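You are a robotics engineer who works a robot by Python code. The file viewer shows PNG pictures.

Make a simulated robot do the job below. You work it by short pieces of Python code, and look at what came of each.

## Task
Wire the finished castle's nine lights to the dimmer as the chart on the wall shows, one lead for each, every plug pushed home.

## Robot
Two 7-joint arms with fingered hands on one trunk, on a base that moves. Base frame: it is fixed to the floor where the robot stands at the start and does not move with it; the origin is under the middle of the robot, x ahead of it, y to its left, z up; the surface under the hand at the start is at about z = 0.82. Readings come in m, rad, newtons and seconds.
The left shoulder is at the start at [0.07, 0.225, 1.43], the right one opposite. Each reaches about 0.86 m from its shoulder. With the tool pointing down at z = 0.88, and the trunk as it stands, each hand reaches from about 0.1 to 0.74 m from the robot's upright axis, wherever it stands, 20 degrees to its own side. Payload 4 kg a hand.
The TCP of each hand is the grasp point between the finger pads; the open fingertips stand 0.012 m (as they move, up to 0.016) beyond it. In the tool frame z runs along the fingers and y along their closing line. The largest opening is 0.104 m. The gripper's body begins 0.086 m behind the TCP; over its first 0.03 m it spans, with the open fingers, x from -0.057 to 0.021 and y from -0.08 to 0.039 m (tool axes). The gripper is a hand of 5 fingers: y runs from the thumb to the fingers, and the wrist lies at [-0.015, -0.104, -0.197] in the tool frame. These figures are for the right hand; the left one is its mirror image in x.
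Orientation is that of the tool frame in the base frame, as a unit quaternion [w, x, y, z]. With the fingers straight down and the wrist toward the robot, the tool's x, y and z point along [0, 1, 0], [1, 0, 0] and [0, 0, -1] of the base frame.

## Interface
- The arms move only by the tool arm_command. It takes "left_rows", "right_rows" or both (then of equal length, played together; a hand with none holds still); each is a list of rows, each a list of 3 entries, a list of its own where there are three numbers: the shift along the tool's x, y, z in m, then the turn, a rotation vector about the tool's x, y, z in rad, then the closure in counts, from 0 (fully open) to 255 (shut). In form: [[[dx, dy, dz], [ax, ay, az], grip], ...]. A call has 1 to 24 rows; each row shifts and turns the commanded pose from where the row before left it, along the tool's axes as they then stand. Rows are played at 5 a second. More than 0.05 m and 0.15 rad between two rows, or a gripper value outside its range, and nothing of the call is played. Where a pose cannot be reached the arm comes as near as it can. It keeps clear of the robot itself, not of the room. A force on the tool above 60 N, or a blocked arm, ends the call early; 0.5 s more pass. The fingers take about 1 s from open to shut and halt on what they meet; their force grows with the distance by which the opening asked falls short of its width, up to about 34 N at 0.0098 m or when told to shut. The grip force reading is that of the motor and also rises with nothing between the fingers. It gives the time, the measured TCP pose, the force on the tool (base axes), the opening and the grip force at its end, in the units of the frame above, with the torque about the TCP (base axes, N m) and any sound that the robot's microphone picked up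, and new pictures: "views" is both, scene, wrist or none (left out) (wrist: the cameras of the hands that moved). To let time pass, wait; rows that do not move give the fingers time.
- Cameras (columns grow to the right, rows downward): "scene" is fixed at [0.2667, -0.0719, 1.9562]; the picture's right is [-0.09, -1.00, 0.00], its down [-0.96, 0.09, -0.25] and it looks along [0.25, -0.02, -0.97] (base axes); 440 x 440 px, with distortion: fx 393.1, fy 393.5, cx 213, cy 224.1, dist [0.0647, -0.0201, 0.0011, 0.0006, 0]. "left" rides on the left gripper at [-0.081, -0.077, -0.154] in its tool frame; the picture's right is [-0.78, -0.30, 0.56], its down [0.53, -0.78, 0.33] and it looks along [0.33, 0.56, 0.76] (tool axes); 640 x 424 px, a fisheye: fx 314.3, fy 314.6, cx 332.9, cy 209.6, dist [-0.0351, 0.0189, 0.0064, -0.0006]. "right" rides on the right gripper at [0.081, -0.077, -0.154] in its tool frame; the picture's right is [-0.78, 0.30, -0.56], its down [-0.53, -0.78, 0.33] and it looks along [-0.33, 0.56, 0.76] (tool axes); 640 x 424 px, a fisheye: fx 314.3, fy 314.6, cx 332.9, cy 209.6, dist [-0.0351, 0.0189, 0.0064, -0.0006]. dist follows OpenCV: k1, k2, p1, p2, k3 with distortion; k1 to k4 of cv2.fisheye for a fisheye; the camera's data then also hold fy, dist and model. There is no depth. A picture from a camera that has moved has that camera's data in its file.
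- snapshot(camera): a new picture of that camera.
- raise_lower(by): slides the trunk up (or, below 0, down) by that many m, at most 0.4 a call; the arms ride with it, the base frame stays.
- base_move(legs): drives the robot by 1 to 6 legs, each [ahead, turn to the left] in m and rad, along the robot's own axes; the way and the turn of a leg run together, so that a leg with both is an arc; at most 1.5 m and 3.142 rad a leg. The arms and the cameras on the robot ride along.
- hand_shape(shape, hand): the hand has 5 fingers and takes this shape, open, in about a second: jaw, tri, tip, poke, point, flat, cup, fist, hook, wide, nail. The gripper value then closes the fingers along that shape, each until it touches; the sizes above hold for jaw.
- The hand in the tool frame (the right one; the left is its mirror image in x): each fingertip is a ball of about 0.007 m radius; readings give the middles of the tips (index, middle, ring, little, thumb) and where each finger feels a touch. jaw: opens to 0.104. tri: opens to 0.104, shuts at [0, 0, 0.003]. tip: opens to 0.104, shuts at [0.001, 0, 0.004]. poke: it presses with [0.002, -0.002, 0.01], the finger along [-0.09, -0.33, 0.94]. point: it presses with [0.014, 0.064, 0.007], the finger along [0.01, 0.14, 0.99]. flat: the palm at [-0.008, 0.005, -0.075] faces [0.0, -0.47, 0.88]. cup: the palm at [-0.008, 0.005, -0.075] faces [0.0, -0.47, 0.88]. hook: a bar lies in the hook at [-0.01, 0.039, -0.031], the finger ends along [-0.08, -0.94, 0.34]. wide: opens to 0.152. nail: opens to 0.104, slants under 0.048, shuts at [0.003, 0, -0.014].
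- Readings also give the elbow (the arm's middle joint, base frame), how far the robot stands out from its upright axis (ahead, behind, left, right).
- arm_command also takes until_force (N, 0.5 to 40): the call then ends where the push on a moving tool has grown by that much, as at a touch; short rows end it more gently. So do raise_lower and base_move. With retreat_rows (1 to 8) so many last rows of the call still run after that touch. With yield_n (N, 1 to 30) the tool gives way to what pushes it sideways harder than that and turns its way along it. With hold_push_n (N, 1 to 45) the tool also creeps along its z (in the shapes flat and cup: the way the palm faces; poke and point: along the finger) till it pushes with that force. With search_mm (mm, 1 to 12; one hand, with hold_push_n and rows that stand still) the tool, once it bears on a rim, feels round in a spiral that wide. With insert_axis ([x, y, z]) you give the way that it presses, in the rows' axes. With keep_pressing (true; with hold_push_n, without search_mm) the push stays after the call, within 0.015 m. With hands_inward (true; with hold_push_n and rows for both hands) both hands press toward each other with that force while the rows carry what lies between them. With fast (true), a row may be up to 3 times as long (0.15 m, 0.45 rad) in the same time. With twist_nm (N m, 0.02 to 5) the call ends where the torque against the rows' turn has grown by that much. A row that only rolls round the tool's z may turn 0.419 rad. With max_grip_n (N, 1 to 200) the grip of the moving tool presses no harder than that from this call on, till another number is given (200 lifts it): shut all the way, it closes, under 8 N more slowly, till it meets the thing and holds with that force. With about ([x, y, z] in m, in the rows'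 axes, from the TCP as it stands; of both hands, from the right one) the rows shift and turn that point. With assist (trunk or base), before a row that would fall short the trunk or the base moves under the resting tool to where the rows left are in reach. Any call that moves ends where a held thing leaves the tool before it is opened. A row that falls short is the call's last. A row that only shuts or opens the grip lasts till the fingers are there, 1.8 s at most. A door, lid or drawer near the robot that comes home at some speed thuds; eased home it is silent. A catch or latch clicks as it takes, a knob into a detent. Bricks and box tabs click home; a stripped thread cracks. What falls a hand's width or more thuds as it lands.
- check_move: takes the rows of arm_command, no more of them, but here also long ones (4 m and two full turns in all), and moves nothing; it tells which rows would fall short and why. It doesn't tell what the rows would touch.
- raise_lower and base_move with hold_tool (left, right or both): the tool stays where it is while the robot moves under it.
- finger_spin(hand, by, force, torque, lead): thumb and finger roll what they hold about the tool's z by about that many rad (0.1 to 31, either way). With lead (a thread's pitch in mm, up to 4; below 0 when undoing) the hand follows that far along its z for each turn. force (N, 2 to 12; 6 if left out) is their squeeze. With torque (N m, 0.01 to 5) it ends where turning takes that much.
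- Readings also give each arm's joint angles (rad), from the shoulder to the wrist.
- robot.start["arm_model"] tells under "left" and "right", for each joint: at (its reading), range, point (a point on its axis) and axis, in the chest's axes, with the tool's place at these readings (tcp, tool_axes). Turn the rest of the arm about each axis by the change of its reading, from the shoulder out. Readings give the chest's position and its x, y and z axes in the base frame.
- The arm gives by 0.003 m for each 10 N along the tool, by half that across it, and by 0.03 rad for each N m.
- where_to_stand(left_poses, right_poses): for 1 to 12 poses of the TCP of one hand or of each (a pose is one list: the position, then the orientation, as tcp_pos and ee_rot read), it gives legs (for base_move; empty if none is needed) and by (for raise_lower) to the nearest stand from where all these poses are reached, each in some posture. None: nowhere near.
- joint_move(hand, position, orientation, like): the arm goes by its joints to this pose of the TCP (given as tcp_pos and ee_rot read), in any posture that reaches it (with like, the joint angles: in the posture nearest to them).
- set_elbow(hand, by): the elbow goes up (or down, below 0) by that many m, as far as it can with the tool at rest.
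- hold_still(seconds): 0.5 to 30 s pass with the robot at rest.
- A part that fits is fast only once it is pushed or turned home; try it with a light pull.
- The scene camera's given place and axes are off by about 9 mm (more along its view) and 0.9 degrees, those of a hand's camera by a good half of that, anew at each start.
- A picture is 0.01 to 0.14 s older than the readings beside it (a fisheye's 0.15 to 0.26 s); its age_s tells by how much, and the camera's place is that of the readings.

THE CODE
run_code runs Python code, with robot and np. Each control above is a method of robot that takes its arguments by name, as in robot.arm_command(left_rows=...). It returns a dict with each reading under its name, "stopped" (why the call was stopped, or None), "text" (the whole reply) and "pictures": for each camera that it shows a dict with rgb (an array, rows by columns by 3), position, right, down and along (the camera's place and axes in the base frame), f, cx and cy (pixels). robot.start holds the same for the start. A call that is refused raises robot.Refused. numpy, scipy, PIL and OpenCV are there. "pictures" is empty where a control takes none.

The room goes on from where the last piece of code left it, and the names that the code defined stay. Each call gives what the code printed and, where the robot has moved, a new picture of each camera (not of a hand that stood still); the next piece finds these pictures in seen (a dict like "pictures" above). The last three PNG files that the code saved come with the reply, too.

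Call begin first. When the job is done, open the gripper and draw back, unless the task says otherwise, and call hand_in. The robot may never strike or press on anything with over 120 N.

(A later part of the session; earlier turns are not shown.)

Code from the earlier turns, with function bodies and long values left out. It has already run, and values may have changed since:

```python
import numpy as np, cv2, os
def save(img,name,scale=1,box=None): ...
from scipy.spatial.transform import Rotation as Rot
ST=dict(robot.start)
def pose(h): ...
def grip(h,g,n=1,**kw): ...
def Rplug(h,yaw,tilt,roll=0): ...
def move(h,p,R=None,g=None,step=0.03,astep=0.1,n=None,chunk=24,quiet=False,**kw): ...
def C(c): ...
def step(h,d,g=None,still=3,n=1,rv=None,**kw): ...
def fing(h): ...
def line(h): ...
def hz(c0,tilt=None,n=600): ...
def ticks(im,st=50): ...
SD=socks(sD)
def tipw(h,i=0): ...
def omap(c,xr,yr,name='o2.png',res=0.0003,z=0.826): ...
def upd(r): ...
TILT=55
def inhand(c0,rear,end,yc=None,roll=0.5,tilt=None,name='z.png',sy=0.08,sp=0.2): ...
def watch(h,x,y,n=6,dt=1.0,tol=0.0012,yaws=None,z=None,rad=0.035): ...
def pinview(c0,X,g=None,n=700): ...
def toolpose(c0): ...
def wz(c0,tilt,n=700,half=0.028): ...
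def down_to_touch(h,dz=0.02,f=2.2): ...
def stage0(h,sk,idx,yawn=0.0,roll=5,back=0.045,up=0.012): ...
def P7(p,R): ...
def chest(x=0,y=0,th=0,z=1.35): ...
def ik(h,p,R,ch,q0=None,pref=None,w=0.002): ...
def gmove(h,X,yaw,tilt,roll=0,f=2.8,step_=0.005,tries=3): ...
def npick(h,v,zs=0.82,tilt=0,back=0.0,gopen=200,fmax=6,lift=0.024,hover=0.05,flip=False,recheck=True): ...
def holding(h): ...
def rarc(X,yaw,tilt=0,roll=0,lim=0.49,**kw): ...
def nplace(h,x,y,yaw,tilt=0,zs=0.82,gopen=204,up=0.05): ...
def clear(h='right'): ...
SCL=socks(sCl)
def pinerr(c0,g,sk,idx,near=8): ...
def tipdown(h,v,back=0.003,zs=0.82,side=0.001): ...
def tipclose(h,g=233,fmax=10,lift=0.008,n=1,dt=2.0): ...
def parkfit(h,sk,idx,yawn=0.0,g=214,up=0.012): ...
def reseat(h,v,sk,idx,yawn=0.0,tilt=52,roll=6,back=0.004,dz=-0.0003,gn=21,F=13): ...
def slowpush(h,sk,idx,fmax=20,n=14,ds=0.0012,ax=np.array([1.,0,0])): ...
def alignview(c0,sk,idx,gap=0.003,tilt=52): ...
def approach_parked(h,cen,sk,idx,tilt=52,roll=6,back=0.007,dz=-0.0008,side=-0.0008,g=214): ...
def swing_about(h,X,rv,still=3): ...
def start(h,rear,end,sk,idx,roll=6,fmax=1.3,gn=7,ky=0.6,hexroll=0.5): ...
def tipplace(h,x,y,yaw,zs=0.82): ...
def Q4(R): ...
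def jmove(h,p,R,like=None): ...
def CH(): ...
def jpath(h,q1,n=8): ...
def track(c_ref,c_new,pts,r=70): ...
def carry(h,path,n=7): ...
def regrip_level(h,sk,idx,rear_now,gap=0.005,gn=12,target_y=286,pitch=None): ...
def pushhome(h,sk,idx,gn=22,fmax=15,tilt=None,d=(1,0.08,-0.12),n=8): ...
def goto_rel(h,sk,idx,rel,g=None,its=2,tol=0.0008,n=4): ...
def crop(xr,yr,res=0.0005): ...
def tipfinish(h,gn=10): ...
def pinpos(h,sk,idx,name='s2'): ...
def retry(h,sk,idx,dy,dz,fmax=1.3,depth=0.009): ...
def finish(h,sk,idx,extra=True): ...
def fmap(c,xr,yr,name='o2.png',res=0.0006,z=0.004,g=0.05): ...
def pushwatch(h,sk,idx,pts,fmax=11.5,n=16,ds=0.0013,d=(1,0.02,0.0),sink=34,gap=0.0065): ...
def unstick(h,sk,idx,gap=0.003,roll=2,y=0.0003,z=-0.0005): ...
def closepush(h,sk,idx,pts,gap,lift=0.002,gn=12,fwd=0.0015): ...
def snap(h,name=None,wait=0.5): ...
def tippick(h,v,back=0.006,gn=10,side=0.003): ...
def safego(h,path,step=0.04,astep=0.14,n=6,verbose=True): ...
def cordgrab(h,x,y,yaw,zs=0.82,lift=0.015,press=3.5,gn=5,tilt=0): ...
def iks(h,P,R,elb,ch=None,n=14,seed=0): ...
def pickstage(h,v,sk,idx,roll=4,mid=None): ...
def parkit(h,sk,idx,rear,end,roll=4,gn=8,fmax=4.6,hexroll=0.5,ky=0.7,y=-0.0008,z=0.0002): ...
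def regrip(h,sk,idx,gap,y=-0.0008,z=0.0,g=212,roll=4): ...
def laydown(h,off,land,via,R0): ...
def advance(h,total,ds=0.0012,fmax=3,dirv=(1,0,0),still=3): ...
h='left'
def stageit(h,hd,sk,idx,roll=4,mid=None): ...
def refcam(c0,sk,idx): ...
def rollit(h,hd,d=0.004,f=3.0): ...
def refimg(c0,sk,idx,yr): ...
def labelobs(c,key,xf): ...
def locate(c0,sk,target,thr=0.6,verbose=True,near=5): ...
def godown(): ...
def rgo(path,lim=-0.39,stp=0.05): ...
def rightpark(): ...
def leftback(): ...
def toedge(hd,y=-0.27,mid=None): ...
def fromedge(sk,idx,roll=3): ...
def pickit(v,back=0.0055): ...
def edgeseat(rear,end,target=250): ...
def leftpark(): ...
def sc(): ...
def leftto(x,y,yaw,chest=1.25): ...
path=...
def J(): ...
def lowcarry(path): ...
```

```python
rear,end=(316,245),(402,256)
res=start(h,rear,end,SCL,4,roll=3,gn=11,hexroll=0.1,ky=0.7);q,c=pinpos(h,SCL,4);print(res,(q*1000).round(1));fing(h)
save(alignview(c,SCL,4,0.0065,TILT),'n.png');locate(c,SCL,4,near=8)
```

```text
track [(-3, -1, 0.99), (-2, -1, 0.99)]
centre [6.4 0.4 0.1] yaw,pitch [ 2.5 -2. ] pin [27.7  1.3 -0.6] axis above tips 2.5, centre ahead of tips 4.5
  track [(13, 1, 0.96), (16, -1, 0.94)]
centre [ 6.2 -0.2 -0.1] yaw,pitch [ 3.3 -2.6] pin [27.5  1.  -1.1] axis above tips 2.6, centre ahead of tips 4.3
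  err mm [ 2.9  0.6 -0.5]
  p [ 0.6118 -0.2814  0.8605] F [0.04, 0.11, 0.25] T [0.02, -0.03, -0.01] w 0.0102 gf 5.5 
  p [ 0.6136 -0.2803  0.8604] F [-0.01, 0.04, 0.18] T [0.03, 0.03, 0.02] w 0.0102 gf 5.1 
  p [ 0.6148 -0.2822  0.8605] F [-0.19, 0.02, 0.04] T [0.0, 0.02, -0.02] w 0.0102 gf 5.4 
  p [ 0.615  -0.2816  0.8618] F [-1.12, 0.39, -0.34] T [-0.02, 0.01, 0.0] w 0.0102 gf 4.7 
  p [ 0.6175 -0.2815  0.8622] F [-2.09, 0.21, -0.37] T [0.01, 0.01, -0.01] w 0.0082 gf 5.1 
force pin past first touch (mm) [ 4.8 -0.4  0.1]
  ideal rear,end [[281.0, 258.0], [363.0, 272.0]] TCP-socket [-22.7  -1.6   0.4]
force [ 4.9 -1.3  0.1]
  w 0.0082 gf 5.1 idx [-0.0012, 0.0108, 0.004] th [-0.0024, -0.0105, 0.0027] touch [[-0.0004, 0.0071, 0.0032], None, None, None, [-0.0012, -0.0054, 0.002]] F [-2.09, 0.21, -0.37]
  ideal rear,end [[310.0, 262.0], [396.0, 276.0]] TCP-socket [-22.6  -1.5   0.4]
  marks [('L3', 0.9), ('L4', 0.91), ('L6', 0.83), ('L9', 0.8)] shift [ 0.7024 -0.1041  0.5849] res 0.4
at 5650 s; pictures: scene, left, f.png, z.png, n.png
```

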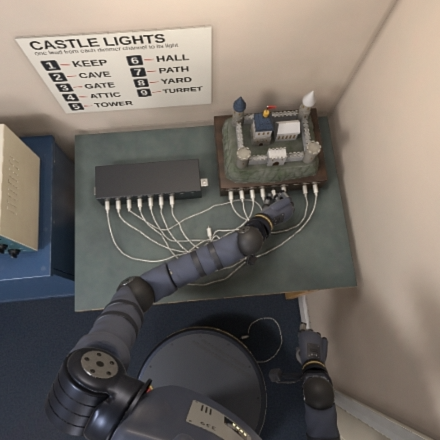

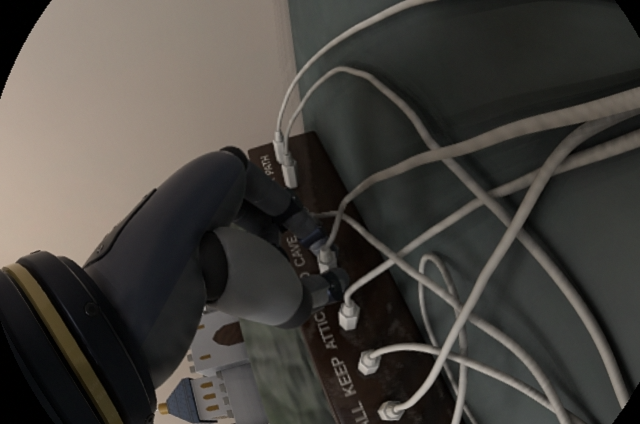

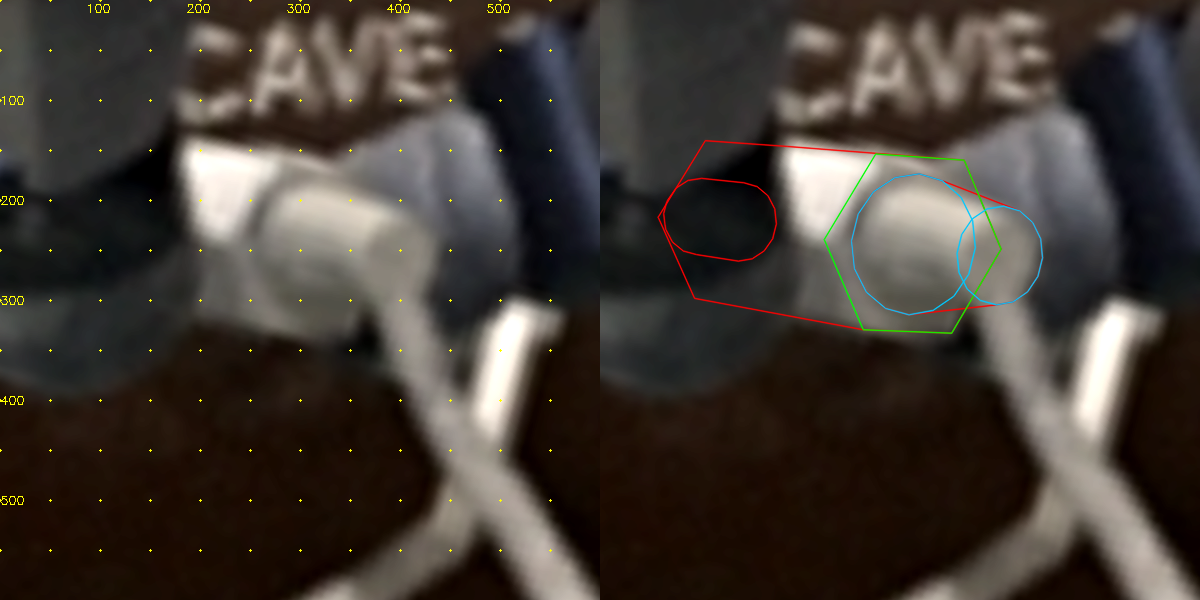

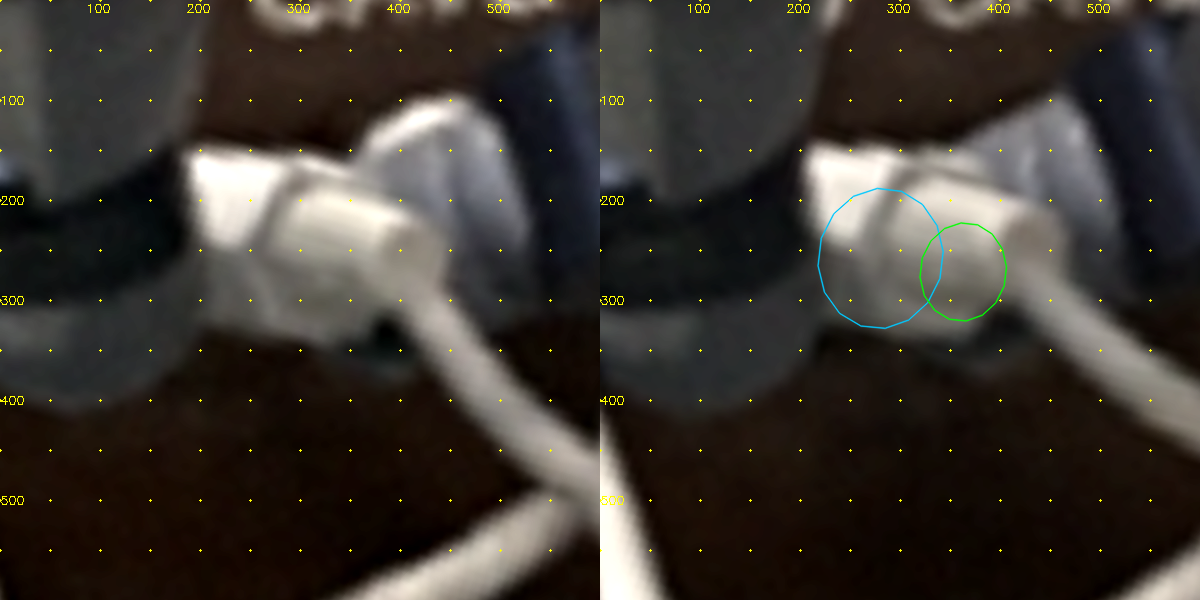

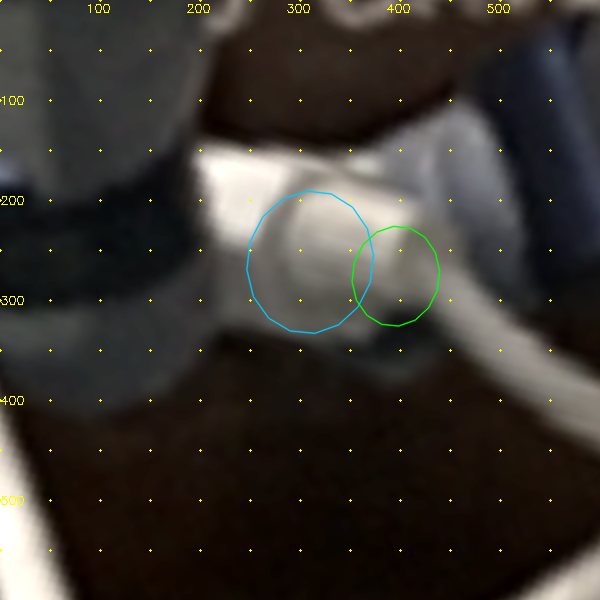

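```python
step(h,[0,0.0006,-0.001],still=2);line(h)
ok=pushwatch(h,SCL,4,[(338,242),(425,250)],fmax=11.5,sink=28,d=(1,0.06,-0.05));fing(h)
if ok: finish(h,SCL,4)
clear(h)
```

```text
p [ 0.6164 -0.2797  0.8614] F [-2.4, -0.21, 0.01] T [-0.02, 0.02, -0.02] w 0.0082 gf 10.2 
  ideal rear,end [[322.0, 243.0], [407.0, 256.0]] TCP-socket [-22.3  -0.8  -0.7]
  p [ 0.6181 -0.2808  0.8602] F [-3.3, 0.19, -0.44] T [-0.02, 0.02, -0.01] w 0.0072 gf 11.0 
  track [(3, -5, 0.98), (0, -3, 0.98)]
  p [ 0.6183 -0.2809  0.8597] F [-4.0, -0.03, -0.43] T [-0.01, -0.02, 0.02] w 0.0072 gf 11.2 
  track [(6, 2, 0.99), (4, 5, 0.97)]
  p [ 0.6199 -0.2796  0.8608] F [-4.34, -0.38, -0.09] T [0.03, -0.01, 0.01] w 0.0072 gf 11.0 
  track [(5, 0, 0.99), (3, 3, 0.98)]
  p [ 0.6196 -0.2805  0.8602] F [-5.51, 0.71, -0.14] T [-0.02, 0.02, 0.04] w 0.0078 gf 10.9 
  track [(5, 15, 0.97), (5, 22, 0.96)]
  p [ 0.6199 -0.2809  0.861 ] F [-6.41, 0.7, 0.31] T [0.05, 0.0, -0.02] w 0.0082 gf 11.0 
  track [(9, 18, 0.97), (10, 25, 0.96)]
  p [ 0.6201 -0.2808  0.8611] F [-7.14, 0.7, -0.46] T [0.01, 0.0, 0.01] w 0.0082 gf 11.4 
  track [(10, 17, 0.97), (9, 24, 0.95)]
  p [ 0.6216 -0.2816  0.861 ] F [-8.42, 0.75, -0.06] T [0.05, 0.02, 0.0] w 0.0083 gf 11.1 
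  track [(6, 11, 0.97), (10, 14, 0.96)]
!! heard: snap
  p [ 0.6245 -0.2814  0.8607] F [-7.05, 0.13, -0.71] T [0.01, 0.03, -0.03] w 0.0087 gf 11.0 
  ideal rear,end [[317.0, 242.0], [403.0, 255.0]] TCP-socket [-15.   -1.6  -0.9]
snap True
  w 0.0087 gf 11.0 idx [0.0001, 0.0089, 0.0031] th [-0.0028, -0.0099, 0.0024] touch [[0.0001, 0.006, 0.0029], None, None, None, [-0.0016, -0.005, 0.0022]] F [-7.05, 0.13, -0.71]
  p [ 0.6252 -0.2804  0.8599] F [-7.04, 0.11, -0.7] T [0.01, 0.04, -0.01] w 0.0086 gf 10.9 
  p [ 0.624  -0.2811  0.8594] F [-0.27, -0.54, -1.47] T [-0.01, 0.0, 0.01] w 0.0083 gf 5.5 
  p [ 0.6238 -0.28    0.8592] F [1.88, -0.39, -0.59] T [-0.01, -0.01, -0.01] w 0.0059 gf 6.7 
  p [ 0.6234 -0.2806  0.8602] F [-0.69, 0.62, -0.19] T [0.02, -0.01, -0.07] w 0.0174 gf 0.1 
left t=5675.9 p [ 0.6193 -0.2803  0.8896] F [ 0.3 -0.1 -0.9] w 0.0184 gf 0.1 elb [0.3643 0.1137 0.9768] out [0.69, 0.27, 0.379, 0.432] stop None
pull 1.88
   left elbow [0.3574, 0.1142, 0.9678] wrist [ 0.437 -0.177  1.031] cam [ 0.419 -0.198  0.926] tcp [ 0.59  -0.28   0.904]
at 5679 s; pictures: scene, left, n.png, z.png
```

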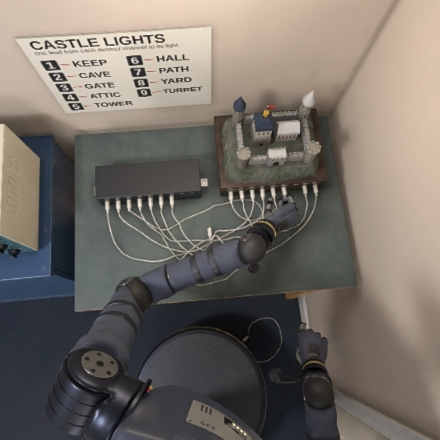

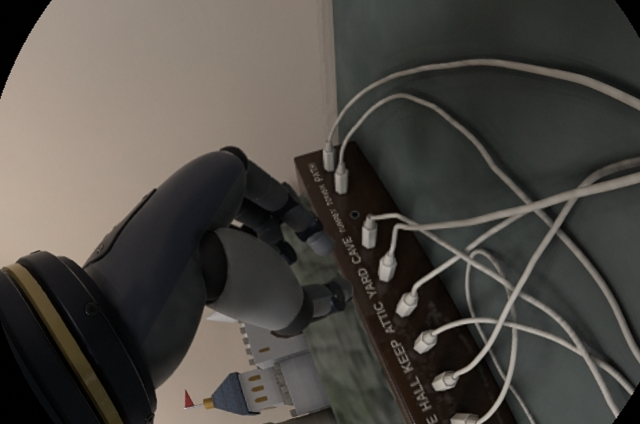

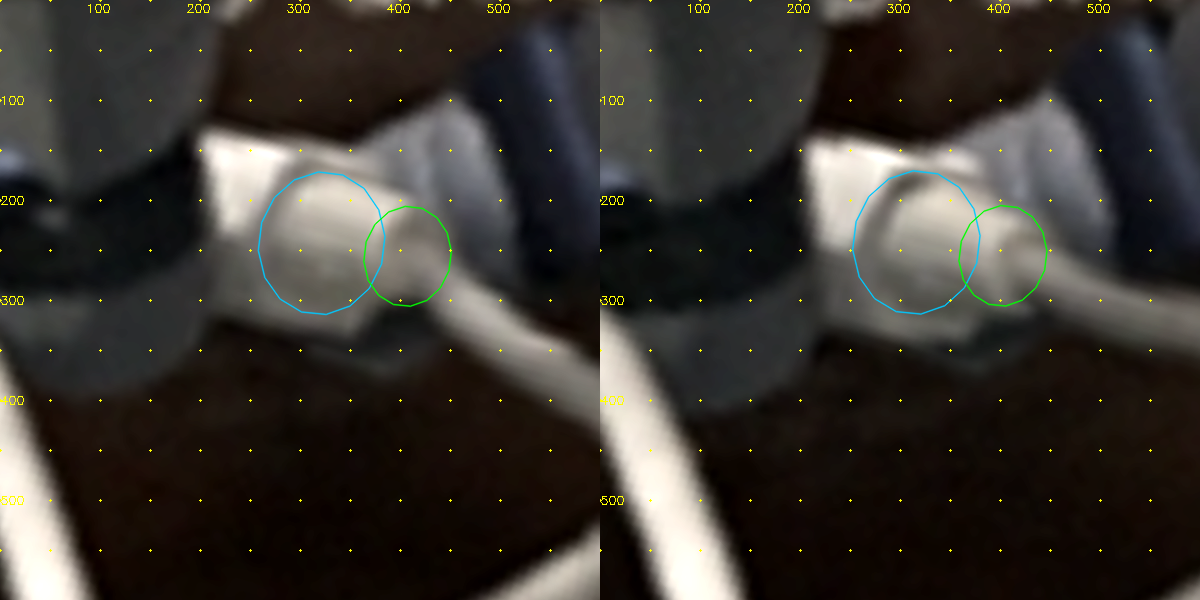

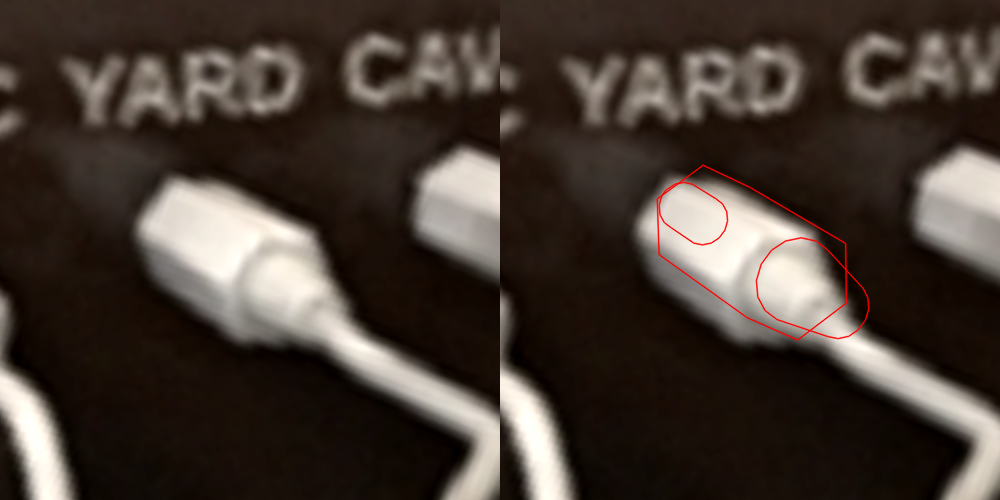

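```python
print(safego(h,[([0.55,-0.2,0.91],Rplug(h,5,TILT,0)),([0.515,-0.095,0.885],Rplug(h,10,TILT,0))]))
c=snap(h,'N1');omap(c,(0.44,0.66),(-0.2,0.02));J()
```

```text
left elbow [0.3138, 0.181, 0.948] wrist [ 0.386 -0.109  1.036] cam [ 0.368 -0.137  0.932] tcp [ 0.547 -0.199  0.911]
   left elbow [0.269, 0.2736, 0.9591] wrist [ 0.35  -0.021  1.011] cam [ 0.335 -0.051  0.908] tcp [ 0.519 -0.097  0.886]
True
   [-0.084, 0.524, -0.532, 2.173, -0.403, -1.021, -0.253] [0.269 0.274 0.959]
at 5686 s; pictures: scene, left, o2.png
```

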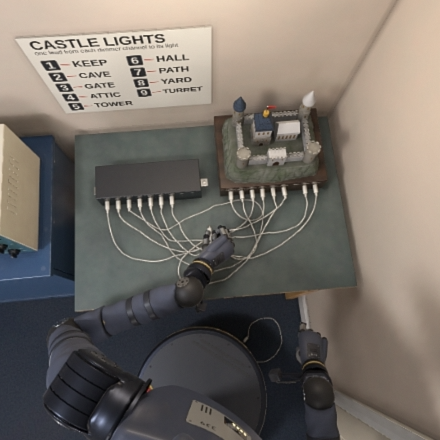

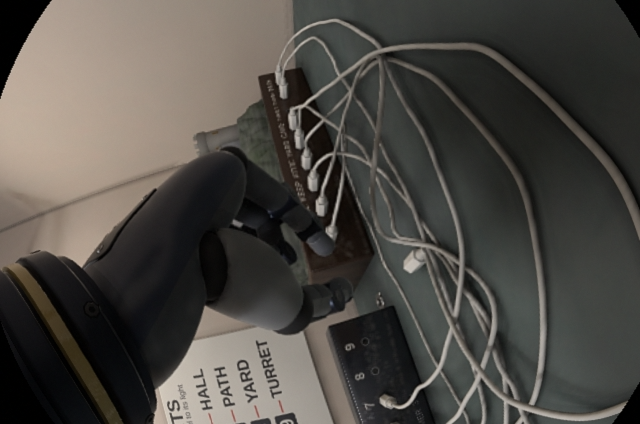

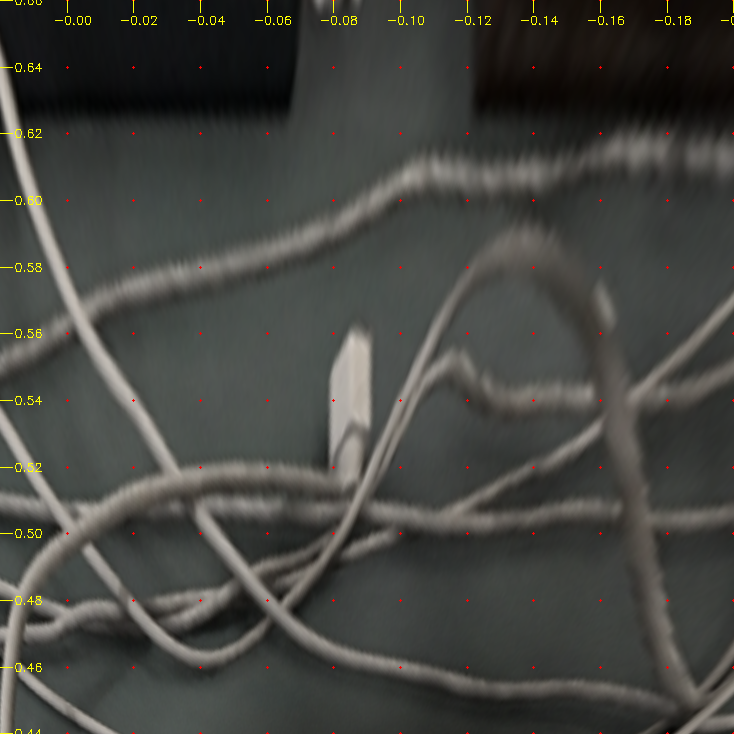

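```python
c,d,ok=watch(h,0.538,-0.085,n=3,yaws=range(-30,31,5));print(d,ok)
im=C(c)['rgb'] if isinstance(C(c),dict) else None
from PIL import Image
save(np.array(Image.fromarray(c['rgb'][190:330,350:490]).resize((700,700),Image.BICUBIC)),'z.png')
```

```text
t 5689 match 0.86 0.5450 -0.0850 -5
  t 5690 match 0.86 0.5450 -0.0850 -5
(0.8621055483818054, np.float64(0.5449999999999999), np.float64(-0.085), -5) True
at 5691 s; pictures: scene, z.png
```

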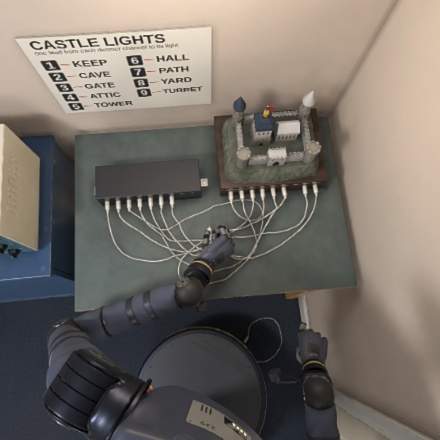

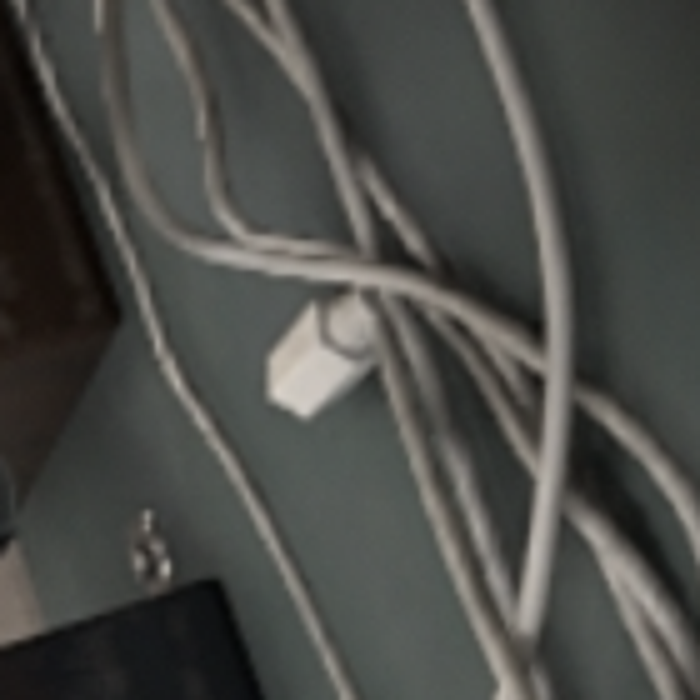

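```python
v=np.array([0.538,-0.085,0.8265,np.radians(-4),0,0])
ok=tipdown(h,v,back=0.0055,side=0.002);print(ok,tipdown.v);line(h);print(tipw(h,0),tipw(h,4))
```

```text
plug [ 0.5386 -0.0893  0.8265] [-1.5  0.  28.6] n [31] med 1.07
  p [ 0.5305 -0.0869  0.8315] F [-0.29, 0.28, 0.82] T [-0.03, 0.01, 0.0] w 0.0168 gf 0.0 
  p [ 0.5307 -0.0865  0.8314] F [0.28, -0.08, 1.18] T [-0.08, 0.02, 0.04] w 0.0208 gf 0.2 
  p [ 0.5305 -0.0865  0.8312] F [-0.16, -0.18, 1.57] T [-0.04, -0.01, 0.02] w 0.0199 gf 0.0 
  tips [ 0.5335 -0.1042  0.8295] [ 0.5333 -0.0687  0.8299] [None, None, None, None, [-0.0029, -0.0204, 0.0122]]
False [ 0.5386 -0.0893  0.8265 -0.0265  0.      0.5   ]
  p [ 0.5305 -0.0865  0.8312] F [-0.16, -0.18, 1.57] T [-0.04, -0.01, 0.02] w 0.0199 gf 0.0 
[ 0.5335 -0.1042  0.8295] [ 0.5333 -0.0687  0.8299]
at 5703 s; pictures: scene, left, f.png, z.png
```

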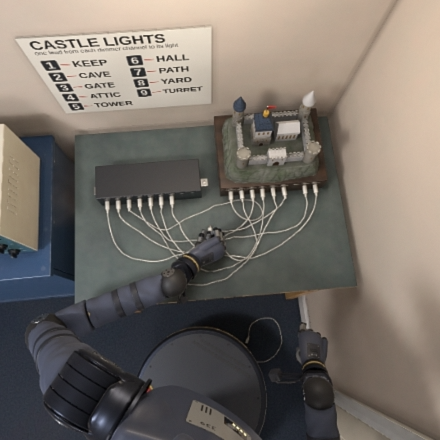

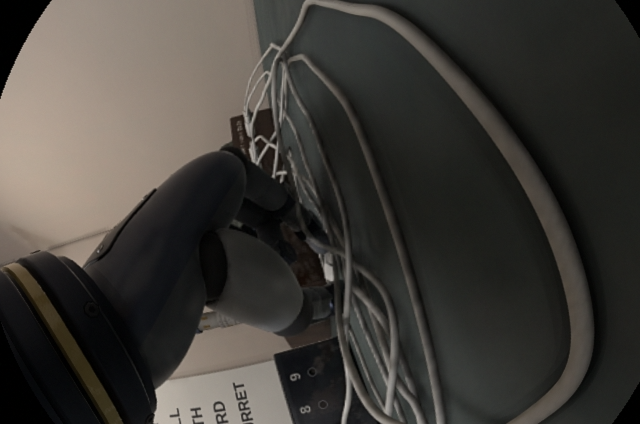

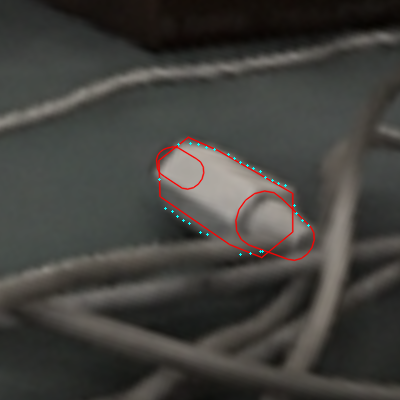

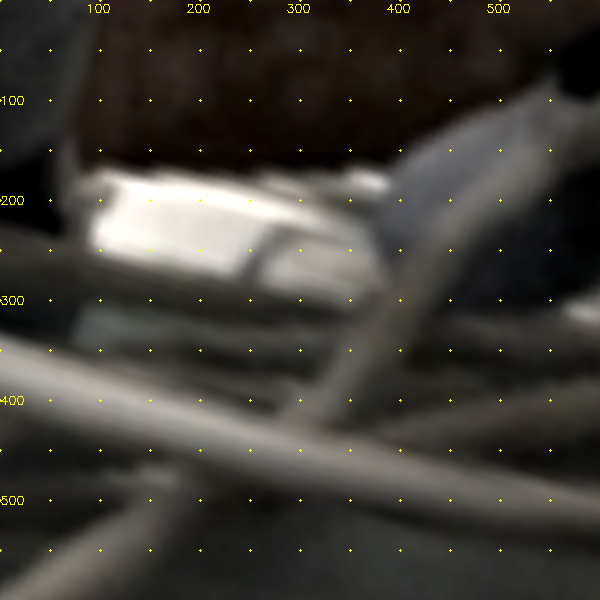

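```python
move(h,pose(h)[0]+[-0.0,0,0.03],step=0.008,quiet=True);line(h)
move(h,[0.52,-0.09,0.885],step=0.012,quiet=True)
c=snap(h,'N1');omap(c,(0.46,0.62),(-0.16,0.0))
```

```text
p [ 0.5299 -0.0875  0.8589] F None T [-0.02, -0.02, 0.03] w 0.0199 gf 0.0
at 5709 s; pictures: scene, left, o2.png
```

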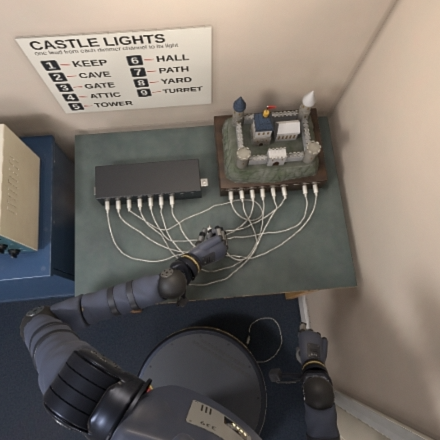

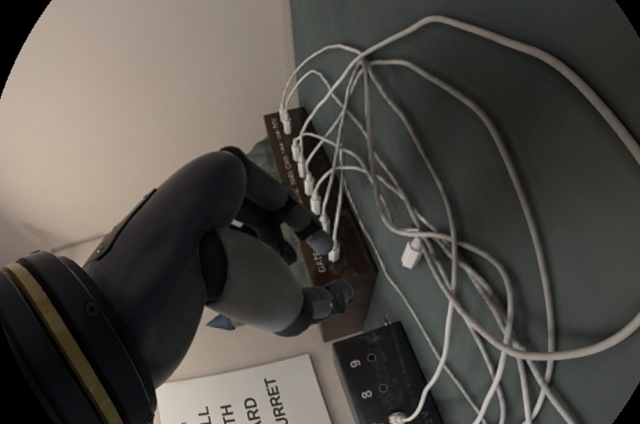

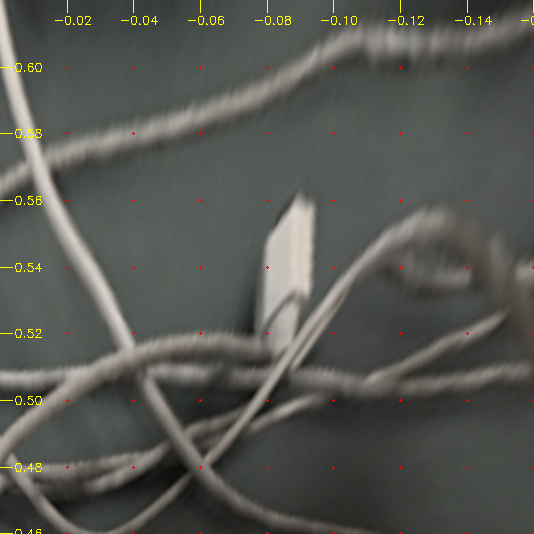

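```python
v=np.array([0.538,-0.087,0.8265,np.radians(-4),0,0])
print(pickit(v));print(tipw(h,0),tipw(h,4))
```

```text
plug [ 0.536  -0.0857  0.8265] [-3.5  0.  28.6] n [29] med 0.8
  p [ 0.5287 -0.0837  0.8314] F [0.17, 0.26, 1.34] T [-0.01, -0.03, 0.02] w 0.0199 gf 0.0 
  p [ 0.5283 -0.0826  0.8299] F [0.04, 0.12, 1.42] T [-0.04, -0.05, 0.0] w 0.0199 gf 0.1 
  p [ 0.5281 -0.0826  0.8296] F [0.22, 0.14, 2.24] T [-0.05, -0.03, 0.01] w 0.0196 gf 0.1 
  tips [ 0.5305 -0.1004  0.828 ] [ 0.5314 -0.0649  0.8283] [None, None, None, None, [-0.0026, -0.0203, 0.0114]]
True [ 0.536  -0.0857  0.8265 -0.0617  0.      0.5   ]
  p [ 0.5271 -0.0849  0.8295] F [-1.02, -1.23, 3.88] T [-0.03, 0.0, 0.01] w 0.0103 gf 9.8 
  p [ 0.5295 -0.0839  0.8383] F [0.01, 0.27, -0.22] T [0.0, 0.0, -0.01] w 0.0104 gf 9.7 
  w 0.0104 gf 9.7 idx [-0.0012, 0.011, 0.0037] th [-0.0001, -0.0097, 0.0019] touch [[-0.0019, 0.0062, 0.004], None, None, None, [-0.0015, -0.0052, 0.0034]] F [0.01, 0.27, -0.22]
True
[ 0.5312 -0.095   0.8352] [ 0.5316 -0.0743  0.8372]
at 5726 s; pictures: scene, left, f.png, z.png, n.png
```

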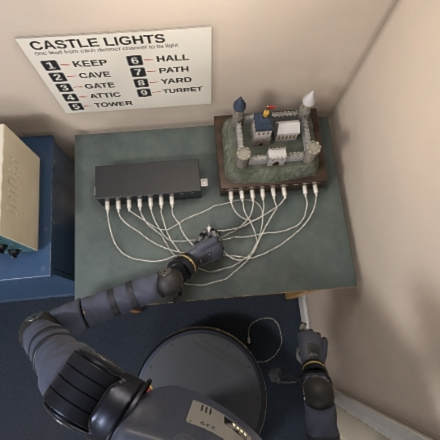

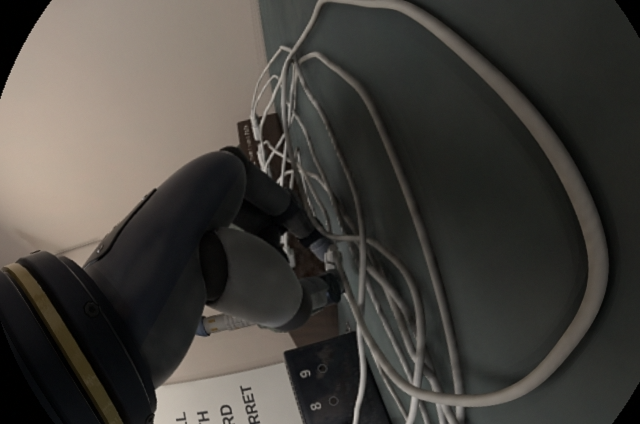

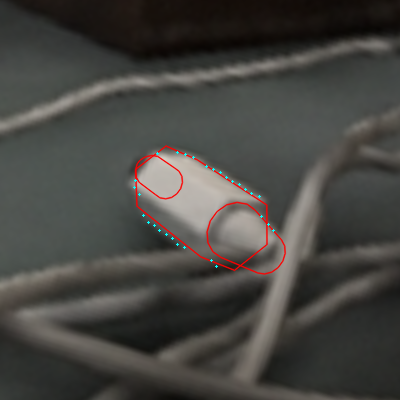

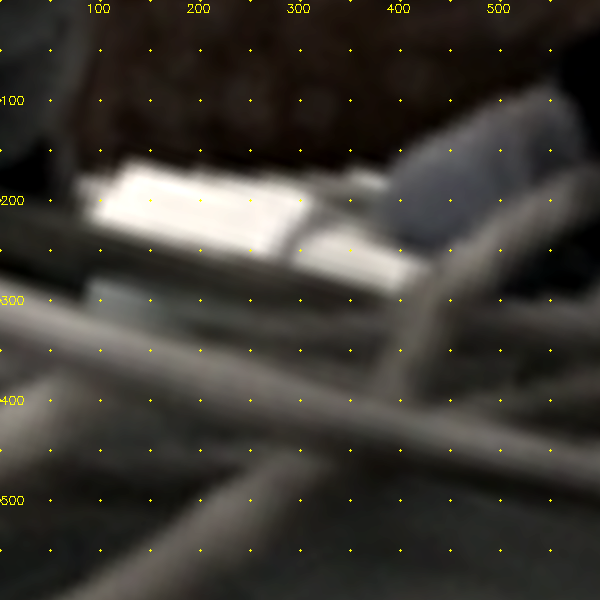

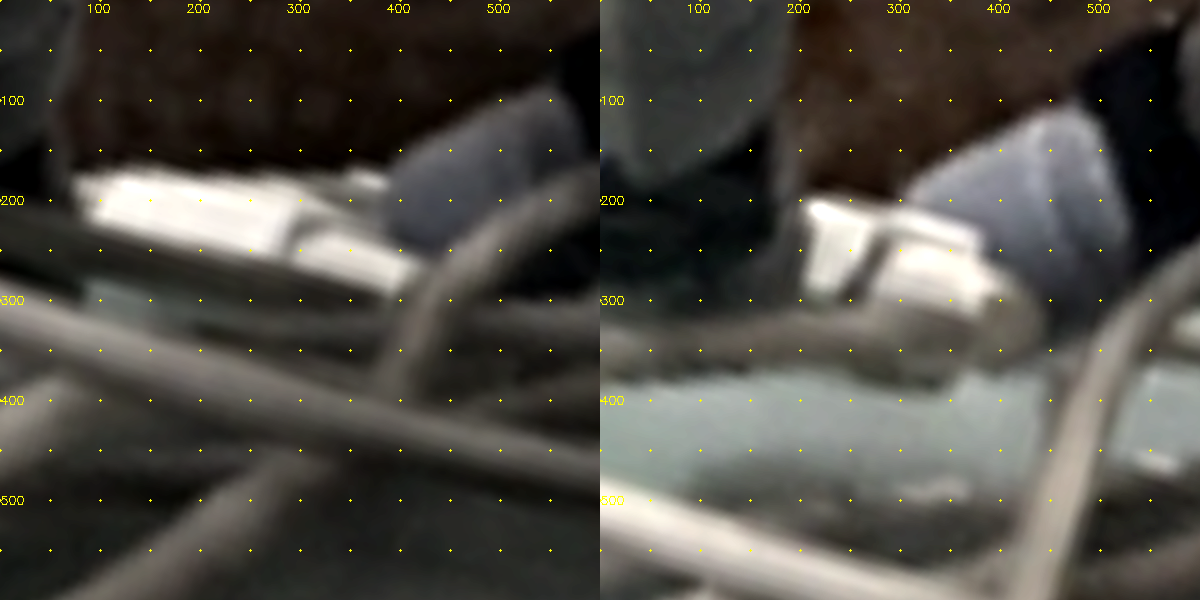

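```python
print(SD[7]);p=pose(h)[0]
ok=carry(h,[(p+[0.005,0.0,0.04],Rplug(h,-2,53,3)),(SD[7]+[-0.07,-0.02,0.022],Rplug(h,0,TILT,4)),(SD[7]+[-0.058,0,0.012],Rplug(h,0,TILT,4))],n=7);print(ok);clear(h)
grip(h,255,3);c=snap(h,'held',wait=0.5);save(ticks(hz(c)[0]),'z.png');fing(h)
```

```text
[ 0.6399 -0.0133  0.8613]
  w 0.0104 gf 10.5 idx [-0.0012, 0.011, 0.0037] th [-0.0001, -0.0097, 0.0019] touch [[-0.0022, 0.0051, 0.0045], None, None, None, [-0.0007, -0.0045, 0.0026]] F [-0.08, -0.03, -0.02]
[-0.187, 0.948, -0.374, 2.114, -0.079, -0.661, -0.229]
True
   left elbow [0.3223, 0.3703, 1.0531] wrist [0.43  0.082 1.006] cam [0.41  0.062 0.901] tcp [ 0.583 -0.014  0.874]
  w 0.0104 gf 9.9 idx [-0.0012, 0.011, 0.0037] th [-0.0001, -0.0097, 0.0019] touch [[-0.002, 0.0063, 0.0044], None, None, None, [-0.0008, -0.0049, 0.0038]] F [-0.26, -0.04, -0.51]
at 5736 s; pictures: scene, left, z.png
```

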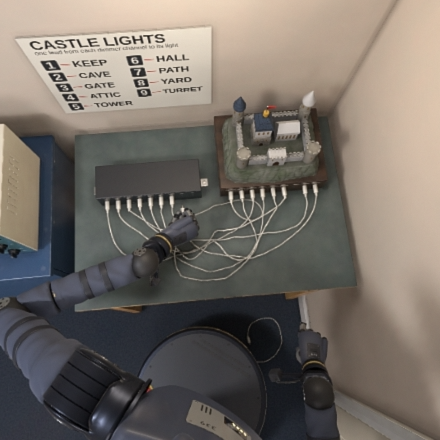

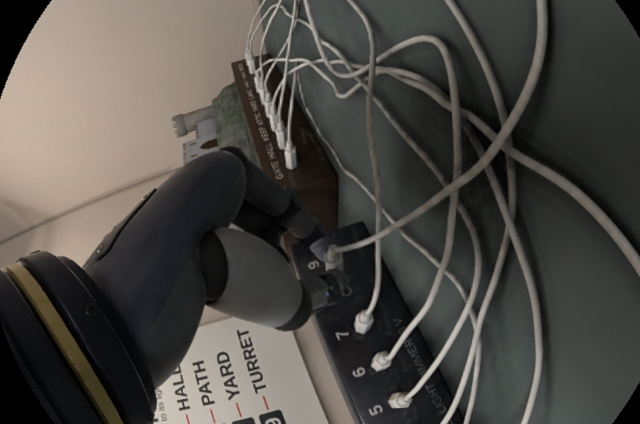

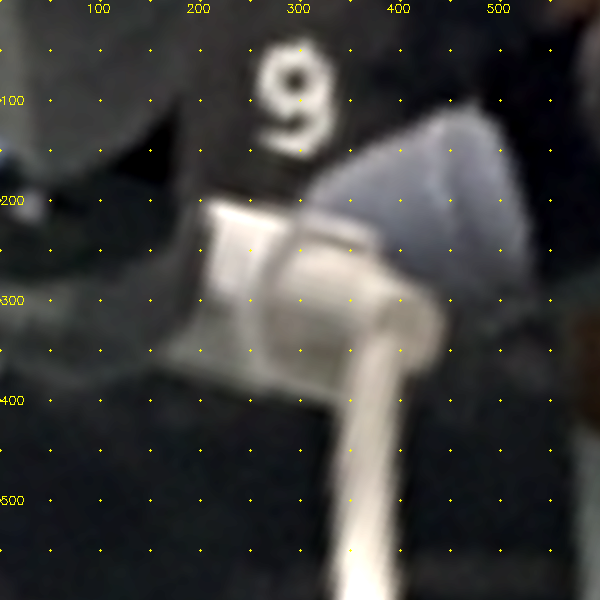

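```python
rear,end=(310,303),(393,328)
g=inhand(c,rear,end,name='f.png',sy=0.12,roll=0.5);print({k:(np.round(v,4) if not isinstance(v,dict) else v) for k,v in g.items()});print(start.g['pin'],start.g['yaw'],start.g['pitch'])
```

```text
centre [ 8.1 -0.5 -2.9] yaw,pitch [1.5 1.4] pin [29.4  0.1 -2.4] axis above tips -1.0, centre ahead of tips 6.2
{'cen': array([ 0.0081, -0.0005, -0.0029]), 'yaw': np.float64(0.0255), 'pitch': np.float64(0.025), 'pin': array([ 0.0294,  0.0001, -0.0024]), 'G': array([[ 0.5736,  0.    ,  0.8192],
       [ 0.    , -1.    ,  0.    ],
       [ 0.8192,  0.    , -0.5736]]), 'a': array([0.9994, 0.0255, 0.025 ])}
[ 0.0275  0.001  -0.0011] 0.05790133567183591 -0.04568218752952912
at 5736 s; pictures: f.png
```

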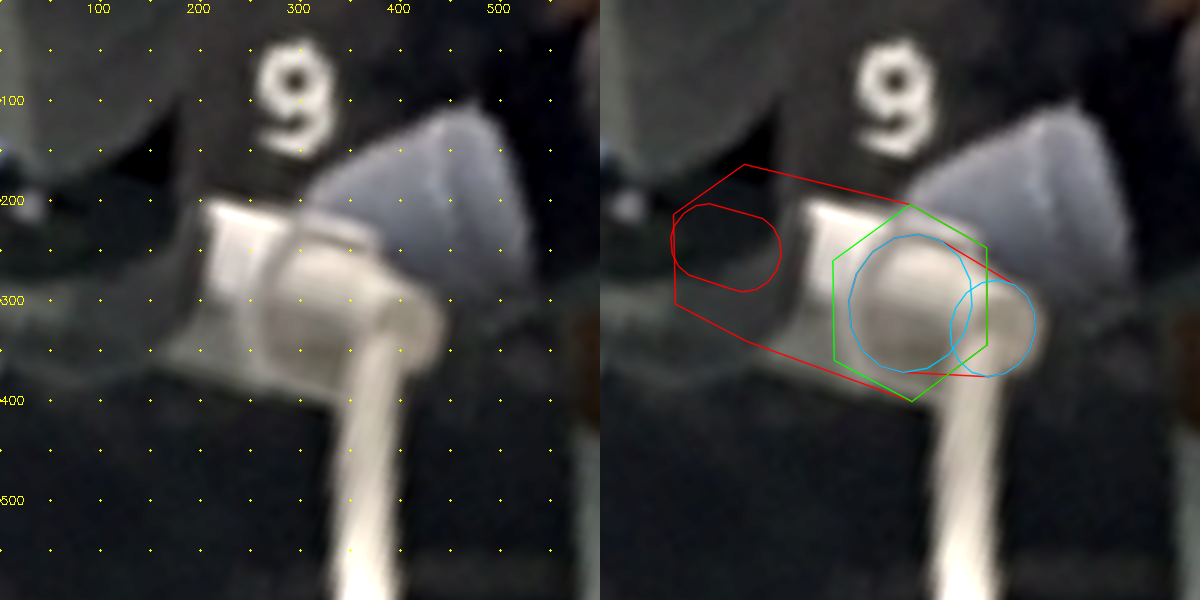

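```python
rear,end=(314,304),(398,328);sk,idx=SD,7
res=start(h,rear,end,sk,idx,roll=4,gn=11,hexroll=0.5,ky=0.7);print(res);line(h)
```

```text
track [(0, 2, 0.97), (-1, 3, 0.99)]
centre [ 7.3 -0.4 -3. ] yaw,pitch [1.3 1.3] pin [28.6  0.1 -2.5] axis above tips -1.0, centre ahead of tips 5.4
  track [(3, 0, 0.95), (3, -1, 0.94)]
  err mm [ 3.9 -0.2  0.7]
  p [ 0.6113 -0.0143  0.8648] F [-0.18, 0.2, -0.04] T [-0.02, -0.02, -0.01] w 0.0095 gf 11.6 
  p [ 0.6119 -0.0151  0.8646] F [0.1, -0.22, 0.01] T [0.01, -0.02, 0.03] w 0.0095 gf 11.3 
  p [ 0.6149 -0.0131  0.8653] F [0.12, 0.24, -0.12] T [0.02, 0.0, -0.01] w 0.0095 gf 10.8 
  p [ 0.615  -0.0134  0.8648] F [-0.46, 0.14, 0.62] T [0.01, -0.03, -0.02] w 0.0095 gf 10.9 
  p [ 0.617  -0.0152  0.8661] F [-1.9, 0.2, 0.0] T [0.0, -0.01, -0.05] w 0.0095 gf 10.8 
force pin past first touch (mm) [ 5.  -0.5  0.5]
  ideal rear,end [[276.0, 314.0], [353.0, 339.0]] TCP-socket [-23.5  -1.6   3.6]
force
  p [ 0.617  -0.0152  0.8661] F [-1.9, 0.2, 0.0] T [0.0, -0.01, -0.05] w 0.0095 gf 10.8
at 5750 s; pictures: scene, left, f.png, z.png
```

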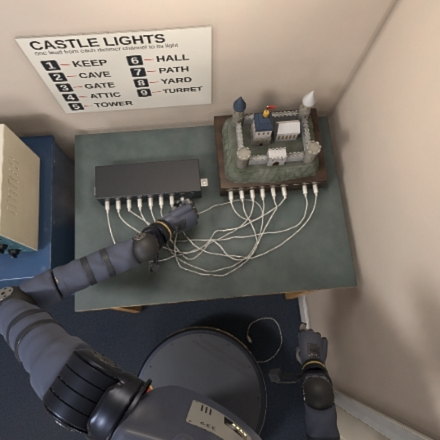

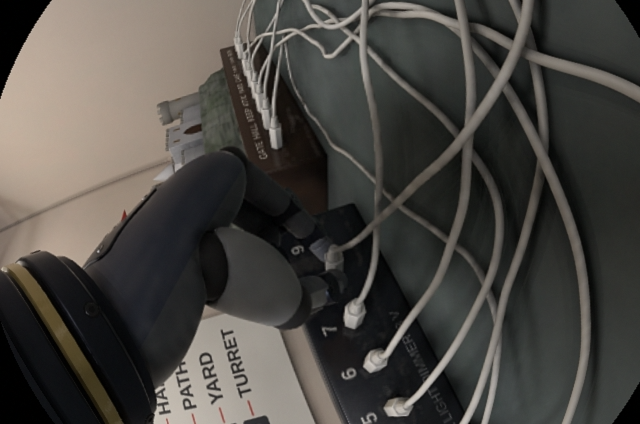

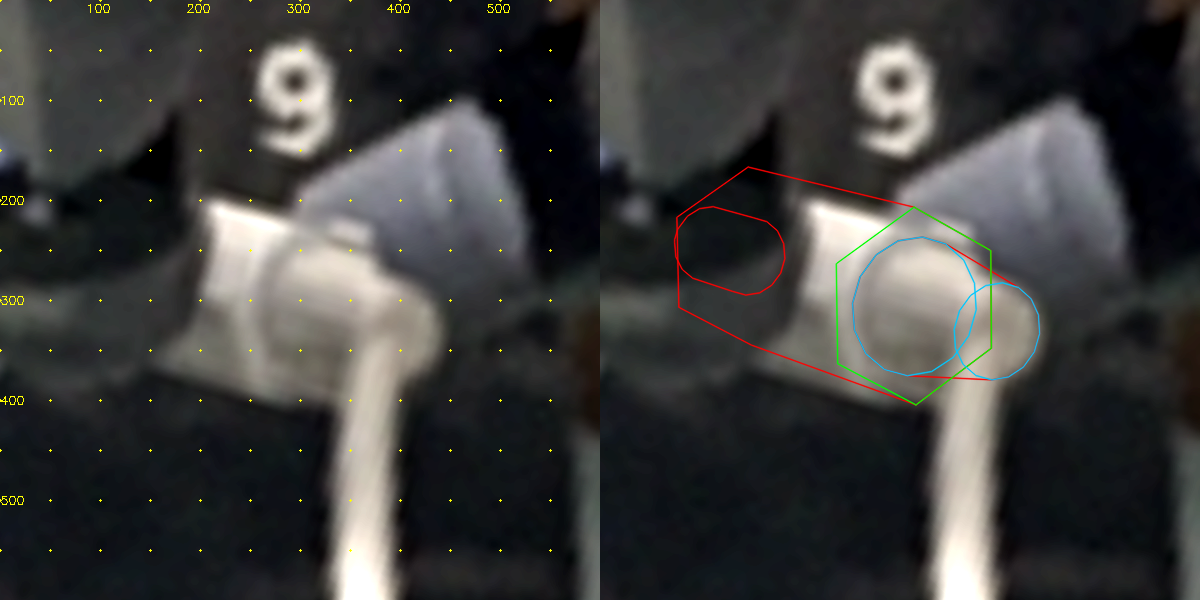

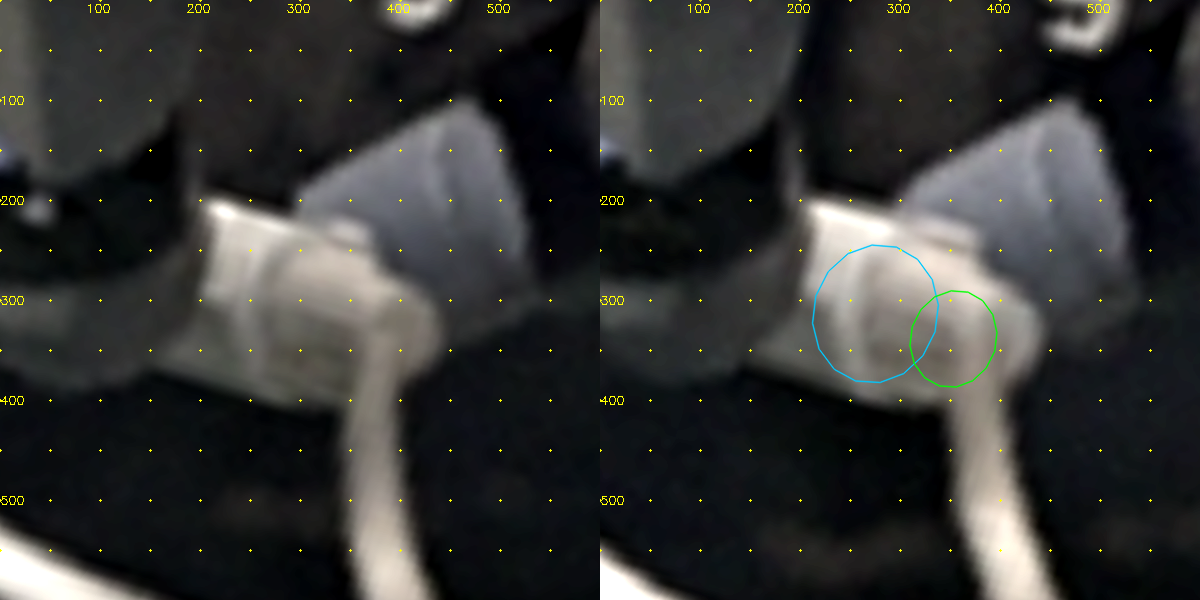

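```python
step(h,[0,0.0009,0.0],still=2);line(h)
ok=pushwatch(h,sk,idx,[(318,310),(400,334)],fmax=11.5,sink=28,d=(1,0.04,-0.02))
if ok: finish(h,sk,idx)
```

```text
p [ 0.6171 -0.0147  0.8661] F [-0.7, -1.01, 0.01] T [0.02, -0.03, -0.05] w 0.0096 gf 11.2 
  ideal rear,end [[312.0, 321.0], [393.0, 347.0]] TCP-socket [-23.4  -1.    3.6]
  p [ 0.6167 -0.0126  0.8645] F [-2.64, -1.08, 0.44] T [-0.03, 0.01, -0.05] w 0.0095 gf 11.0 
  track [(-1, -2, 0.95), (-2, -6, 0.99)]
  p [ 0.6172 -0.0126  0.8647] F [-3.0, -0.97, 0.3] T [0.02, -0.01, 0.01] w 0.0096 gf 11.1 
  track [(1, -2, 0.94), (-2, -7, 0.97)]
  p [ 0.617  -0.0131  0.8658] F [-4.92, -0.88, 0.09] T [-0.03, 0.02, -0.03] w 0.0096 gf 10.7 
  track [(2, -1, 0.96), (2, -5, 0.98)]
  p [ 0.6175 -0.0132  0.8663] F [-5.08, -0.68, 0.49] T [-0.02, 0.03, 0.01] w 0.0096 gf 11.0 
  track [(11, -3, 0.92), (5, -12, 0.98)]
  p [ 0.6209 -0.0144  0.8658] F [-7.04, -0.29, 0.45] T [0.0, 0.05, -0.01] w 0.0096 gf 11.2 
  track [(10, 1, 0.96), (10, -3, 0.96)]
  p [ 0.6213 -0.0143  0.8657] F [-7.62, -0.48, 0.55] T [-0.02, 0.01, -0.04] w 0.0098 gf 11.0 
  track [(11, 2, 0.97), (11, 3, 0.98)]
  p [ 0.6206 -0.015   0.8663] F [-8.84, -0.42, 0.7] T [0.0, 0.01, 0.02] w 0.0099 gf 10.8 
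  track [(22, 8, 0.94), (21, 10, 0.98)]
  p [ 0.6234 -0.0147  0.8667] F [-8.97, -0.62, 0.58] T [0.0, 0.02, -0.01] w 0.0097 gf 10.6 
  track [(27, 10, 0.94), (28, 8, 0.97)]
  p [ 0.6238 -0.0146  0.8669] F [-9.03, -0.72, 1.08] T [0.04, 0.01, -0.02] w 0.0097 gf 10.8 
  track [(30, 17, 0.91), (33, 18, 0.95)]
  p [ 0.6254 -0.0156  0.8663] F [-6.77, -0.9, 1.31] T [-0.01, 0.02, -0.01] w 0.0099 gf 11.1 
  track [(34, 26, 0.89), (37, 30, 0.96)]
!! heard: snap
  p [ 0.627  -0.0138  0.8675] F [-7.06, -1.28, 0.5] T [-0.01, 0.0, -0.04] w 0.0099 gf 10.8 
  ideal rear,end [[348.0, 366.0], [433.0, 396.0]] TCP-socket [-12.6  -0.9   5.6]
snap True
  p [ 0.6285 -0.0146  0.8665] F [-7.8, -0.69, 1.34] T [-0.02, 0.03, -0.01] w 0.0094 gf 10.6 
  p [ 0.6271 -0.014   0.8664] F [1.59, -2.37, 2.25] T [-0.03, -0.01, -0.04] w 0.008 gf 11.3 
  p [ 0.625  -0.0146  0.8697] F [0.22, -0.36, 0.45] T [0.0, 0.02, 0.02] w 0.0191 gf 0.0 
left t=5778.6 p [ 0.6249 -0.0123  0.8969] F [-0.4  0.6  0.1] w 0.0191 gf 0.1 elb [0.3568 0.3703 1.0802] out [0.541, 0.27, 0.588, 0.432] stop None
pull 1.59
at 5781 s; pictures: scene, left, n.png, z.png
```

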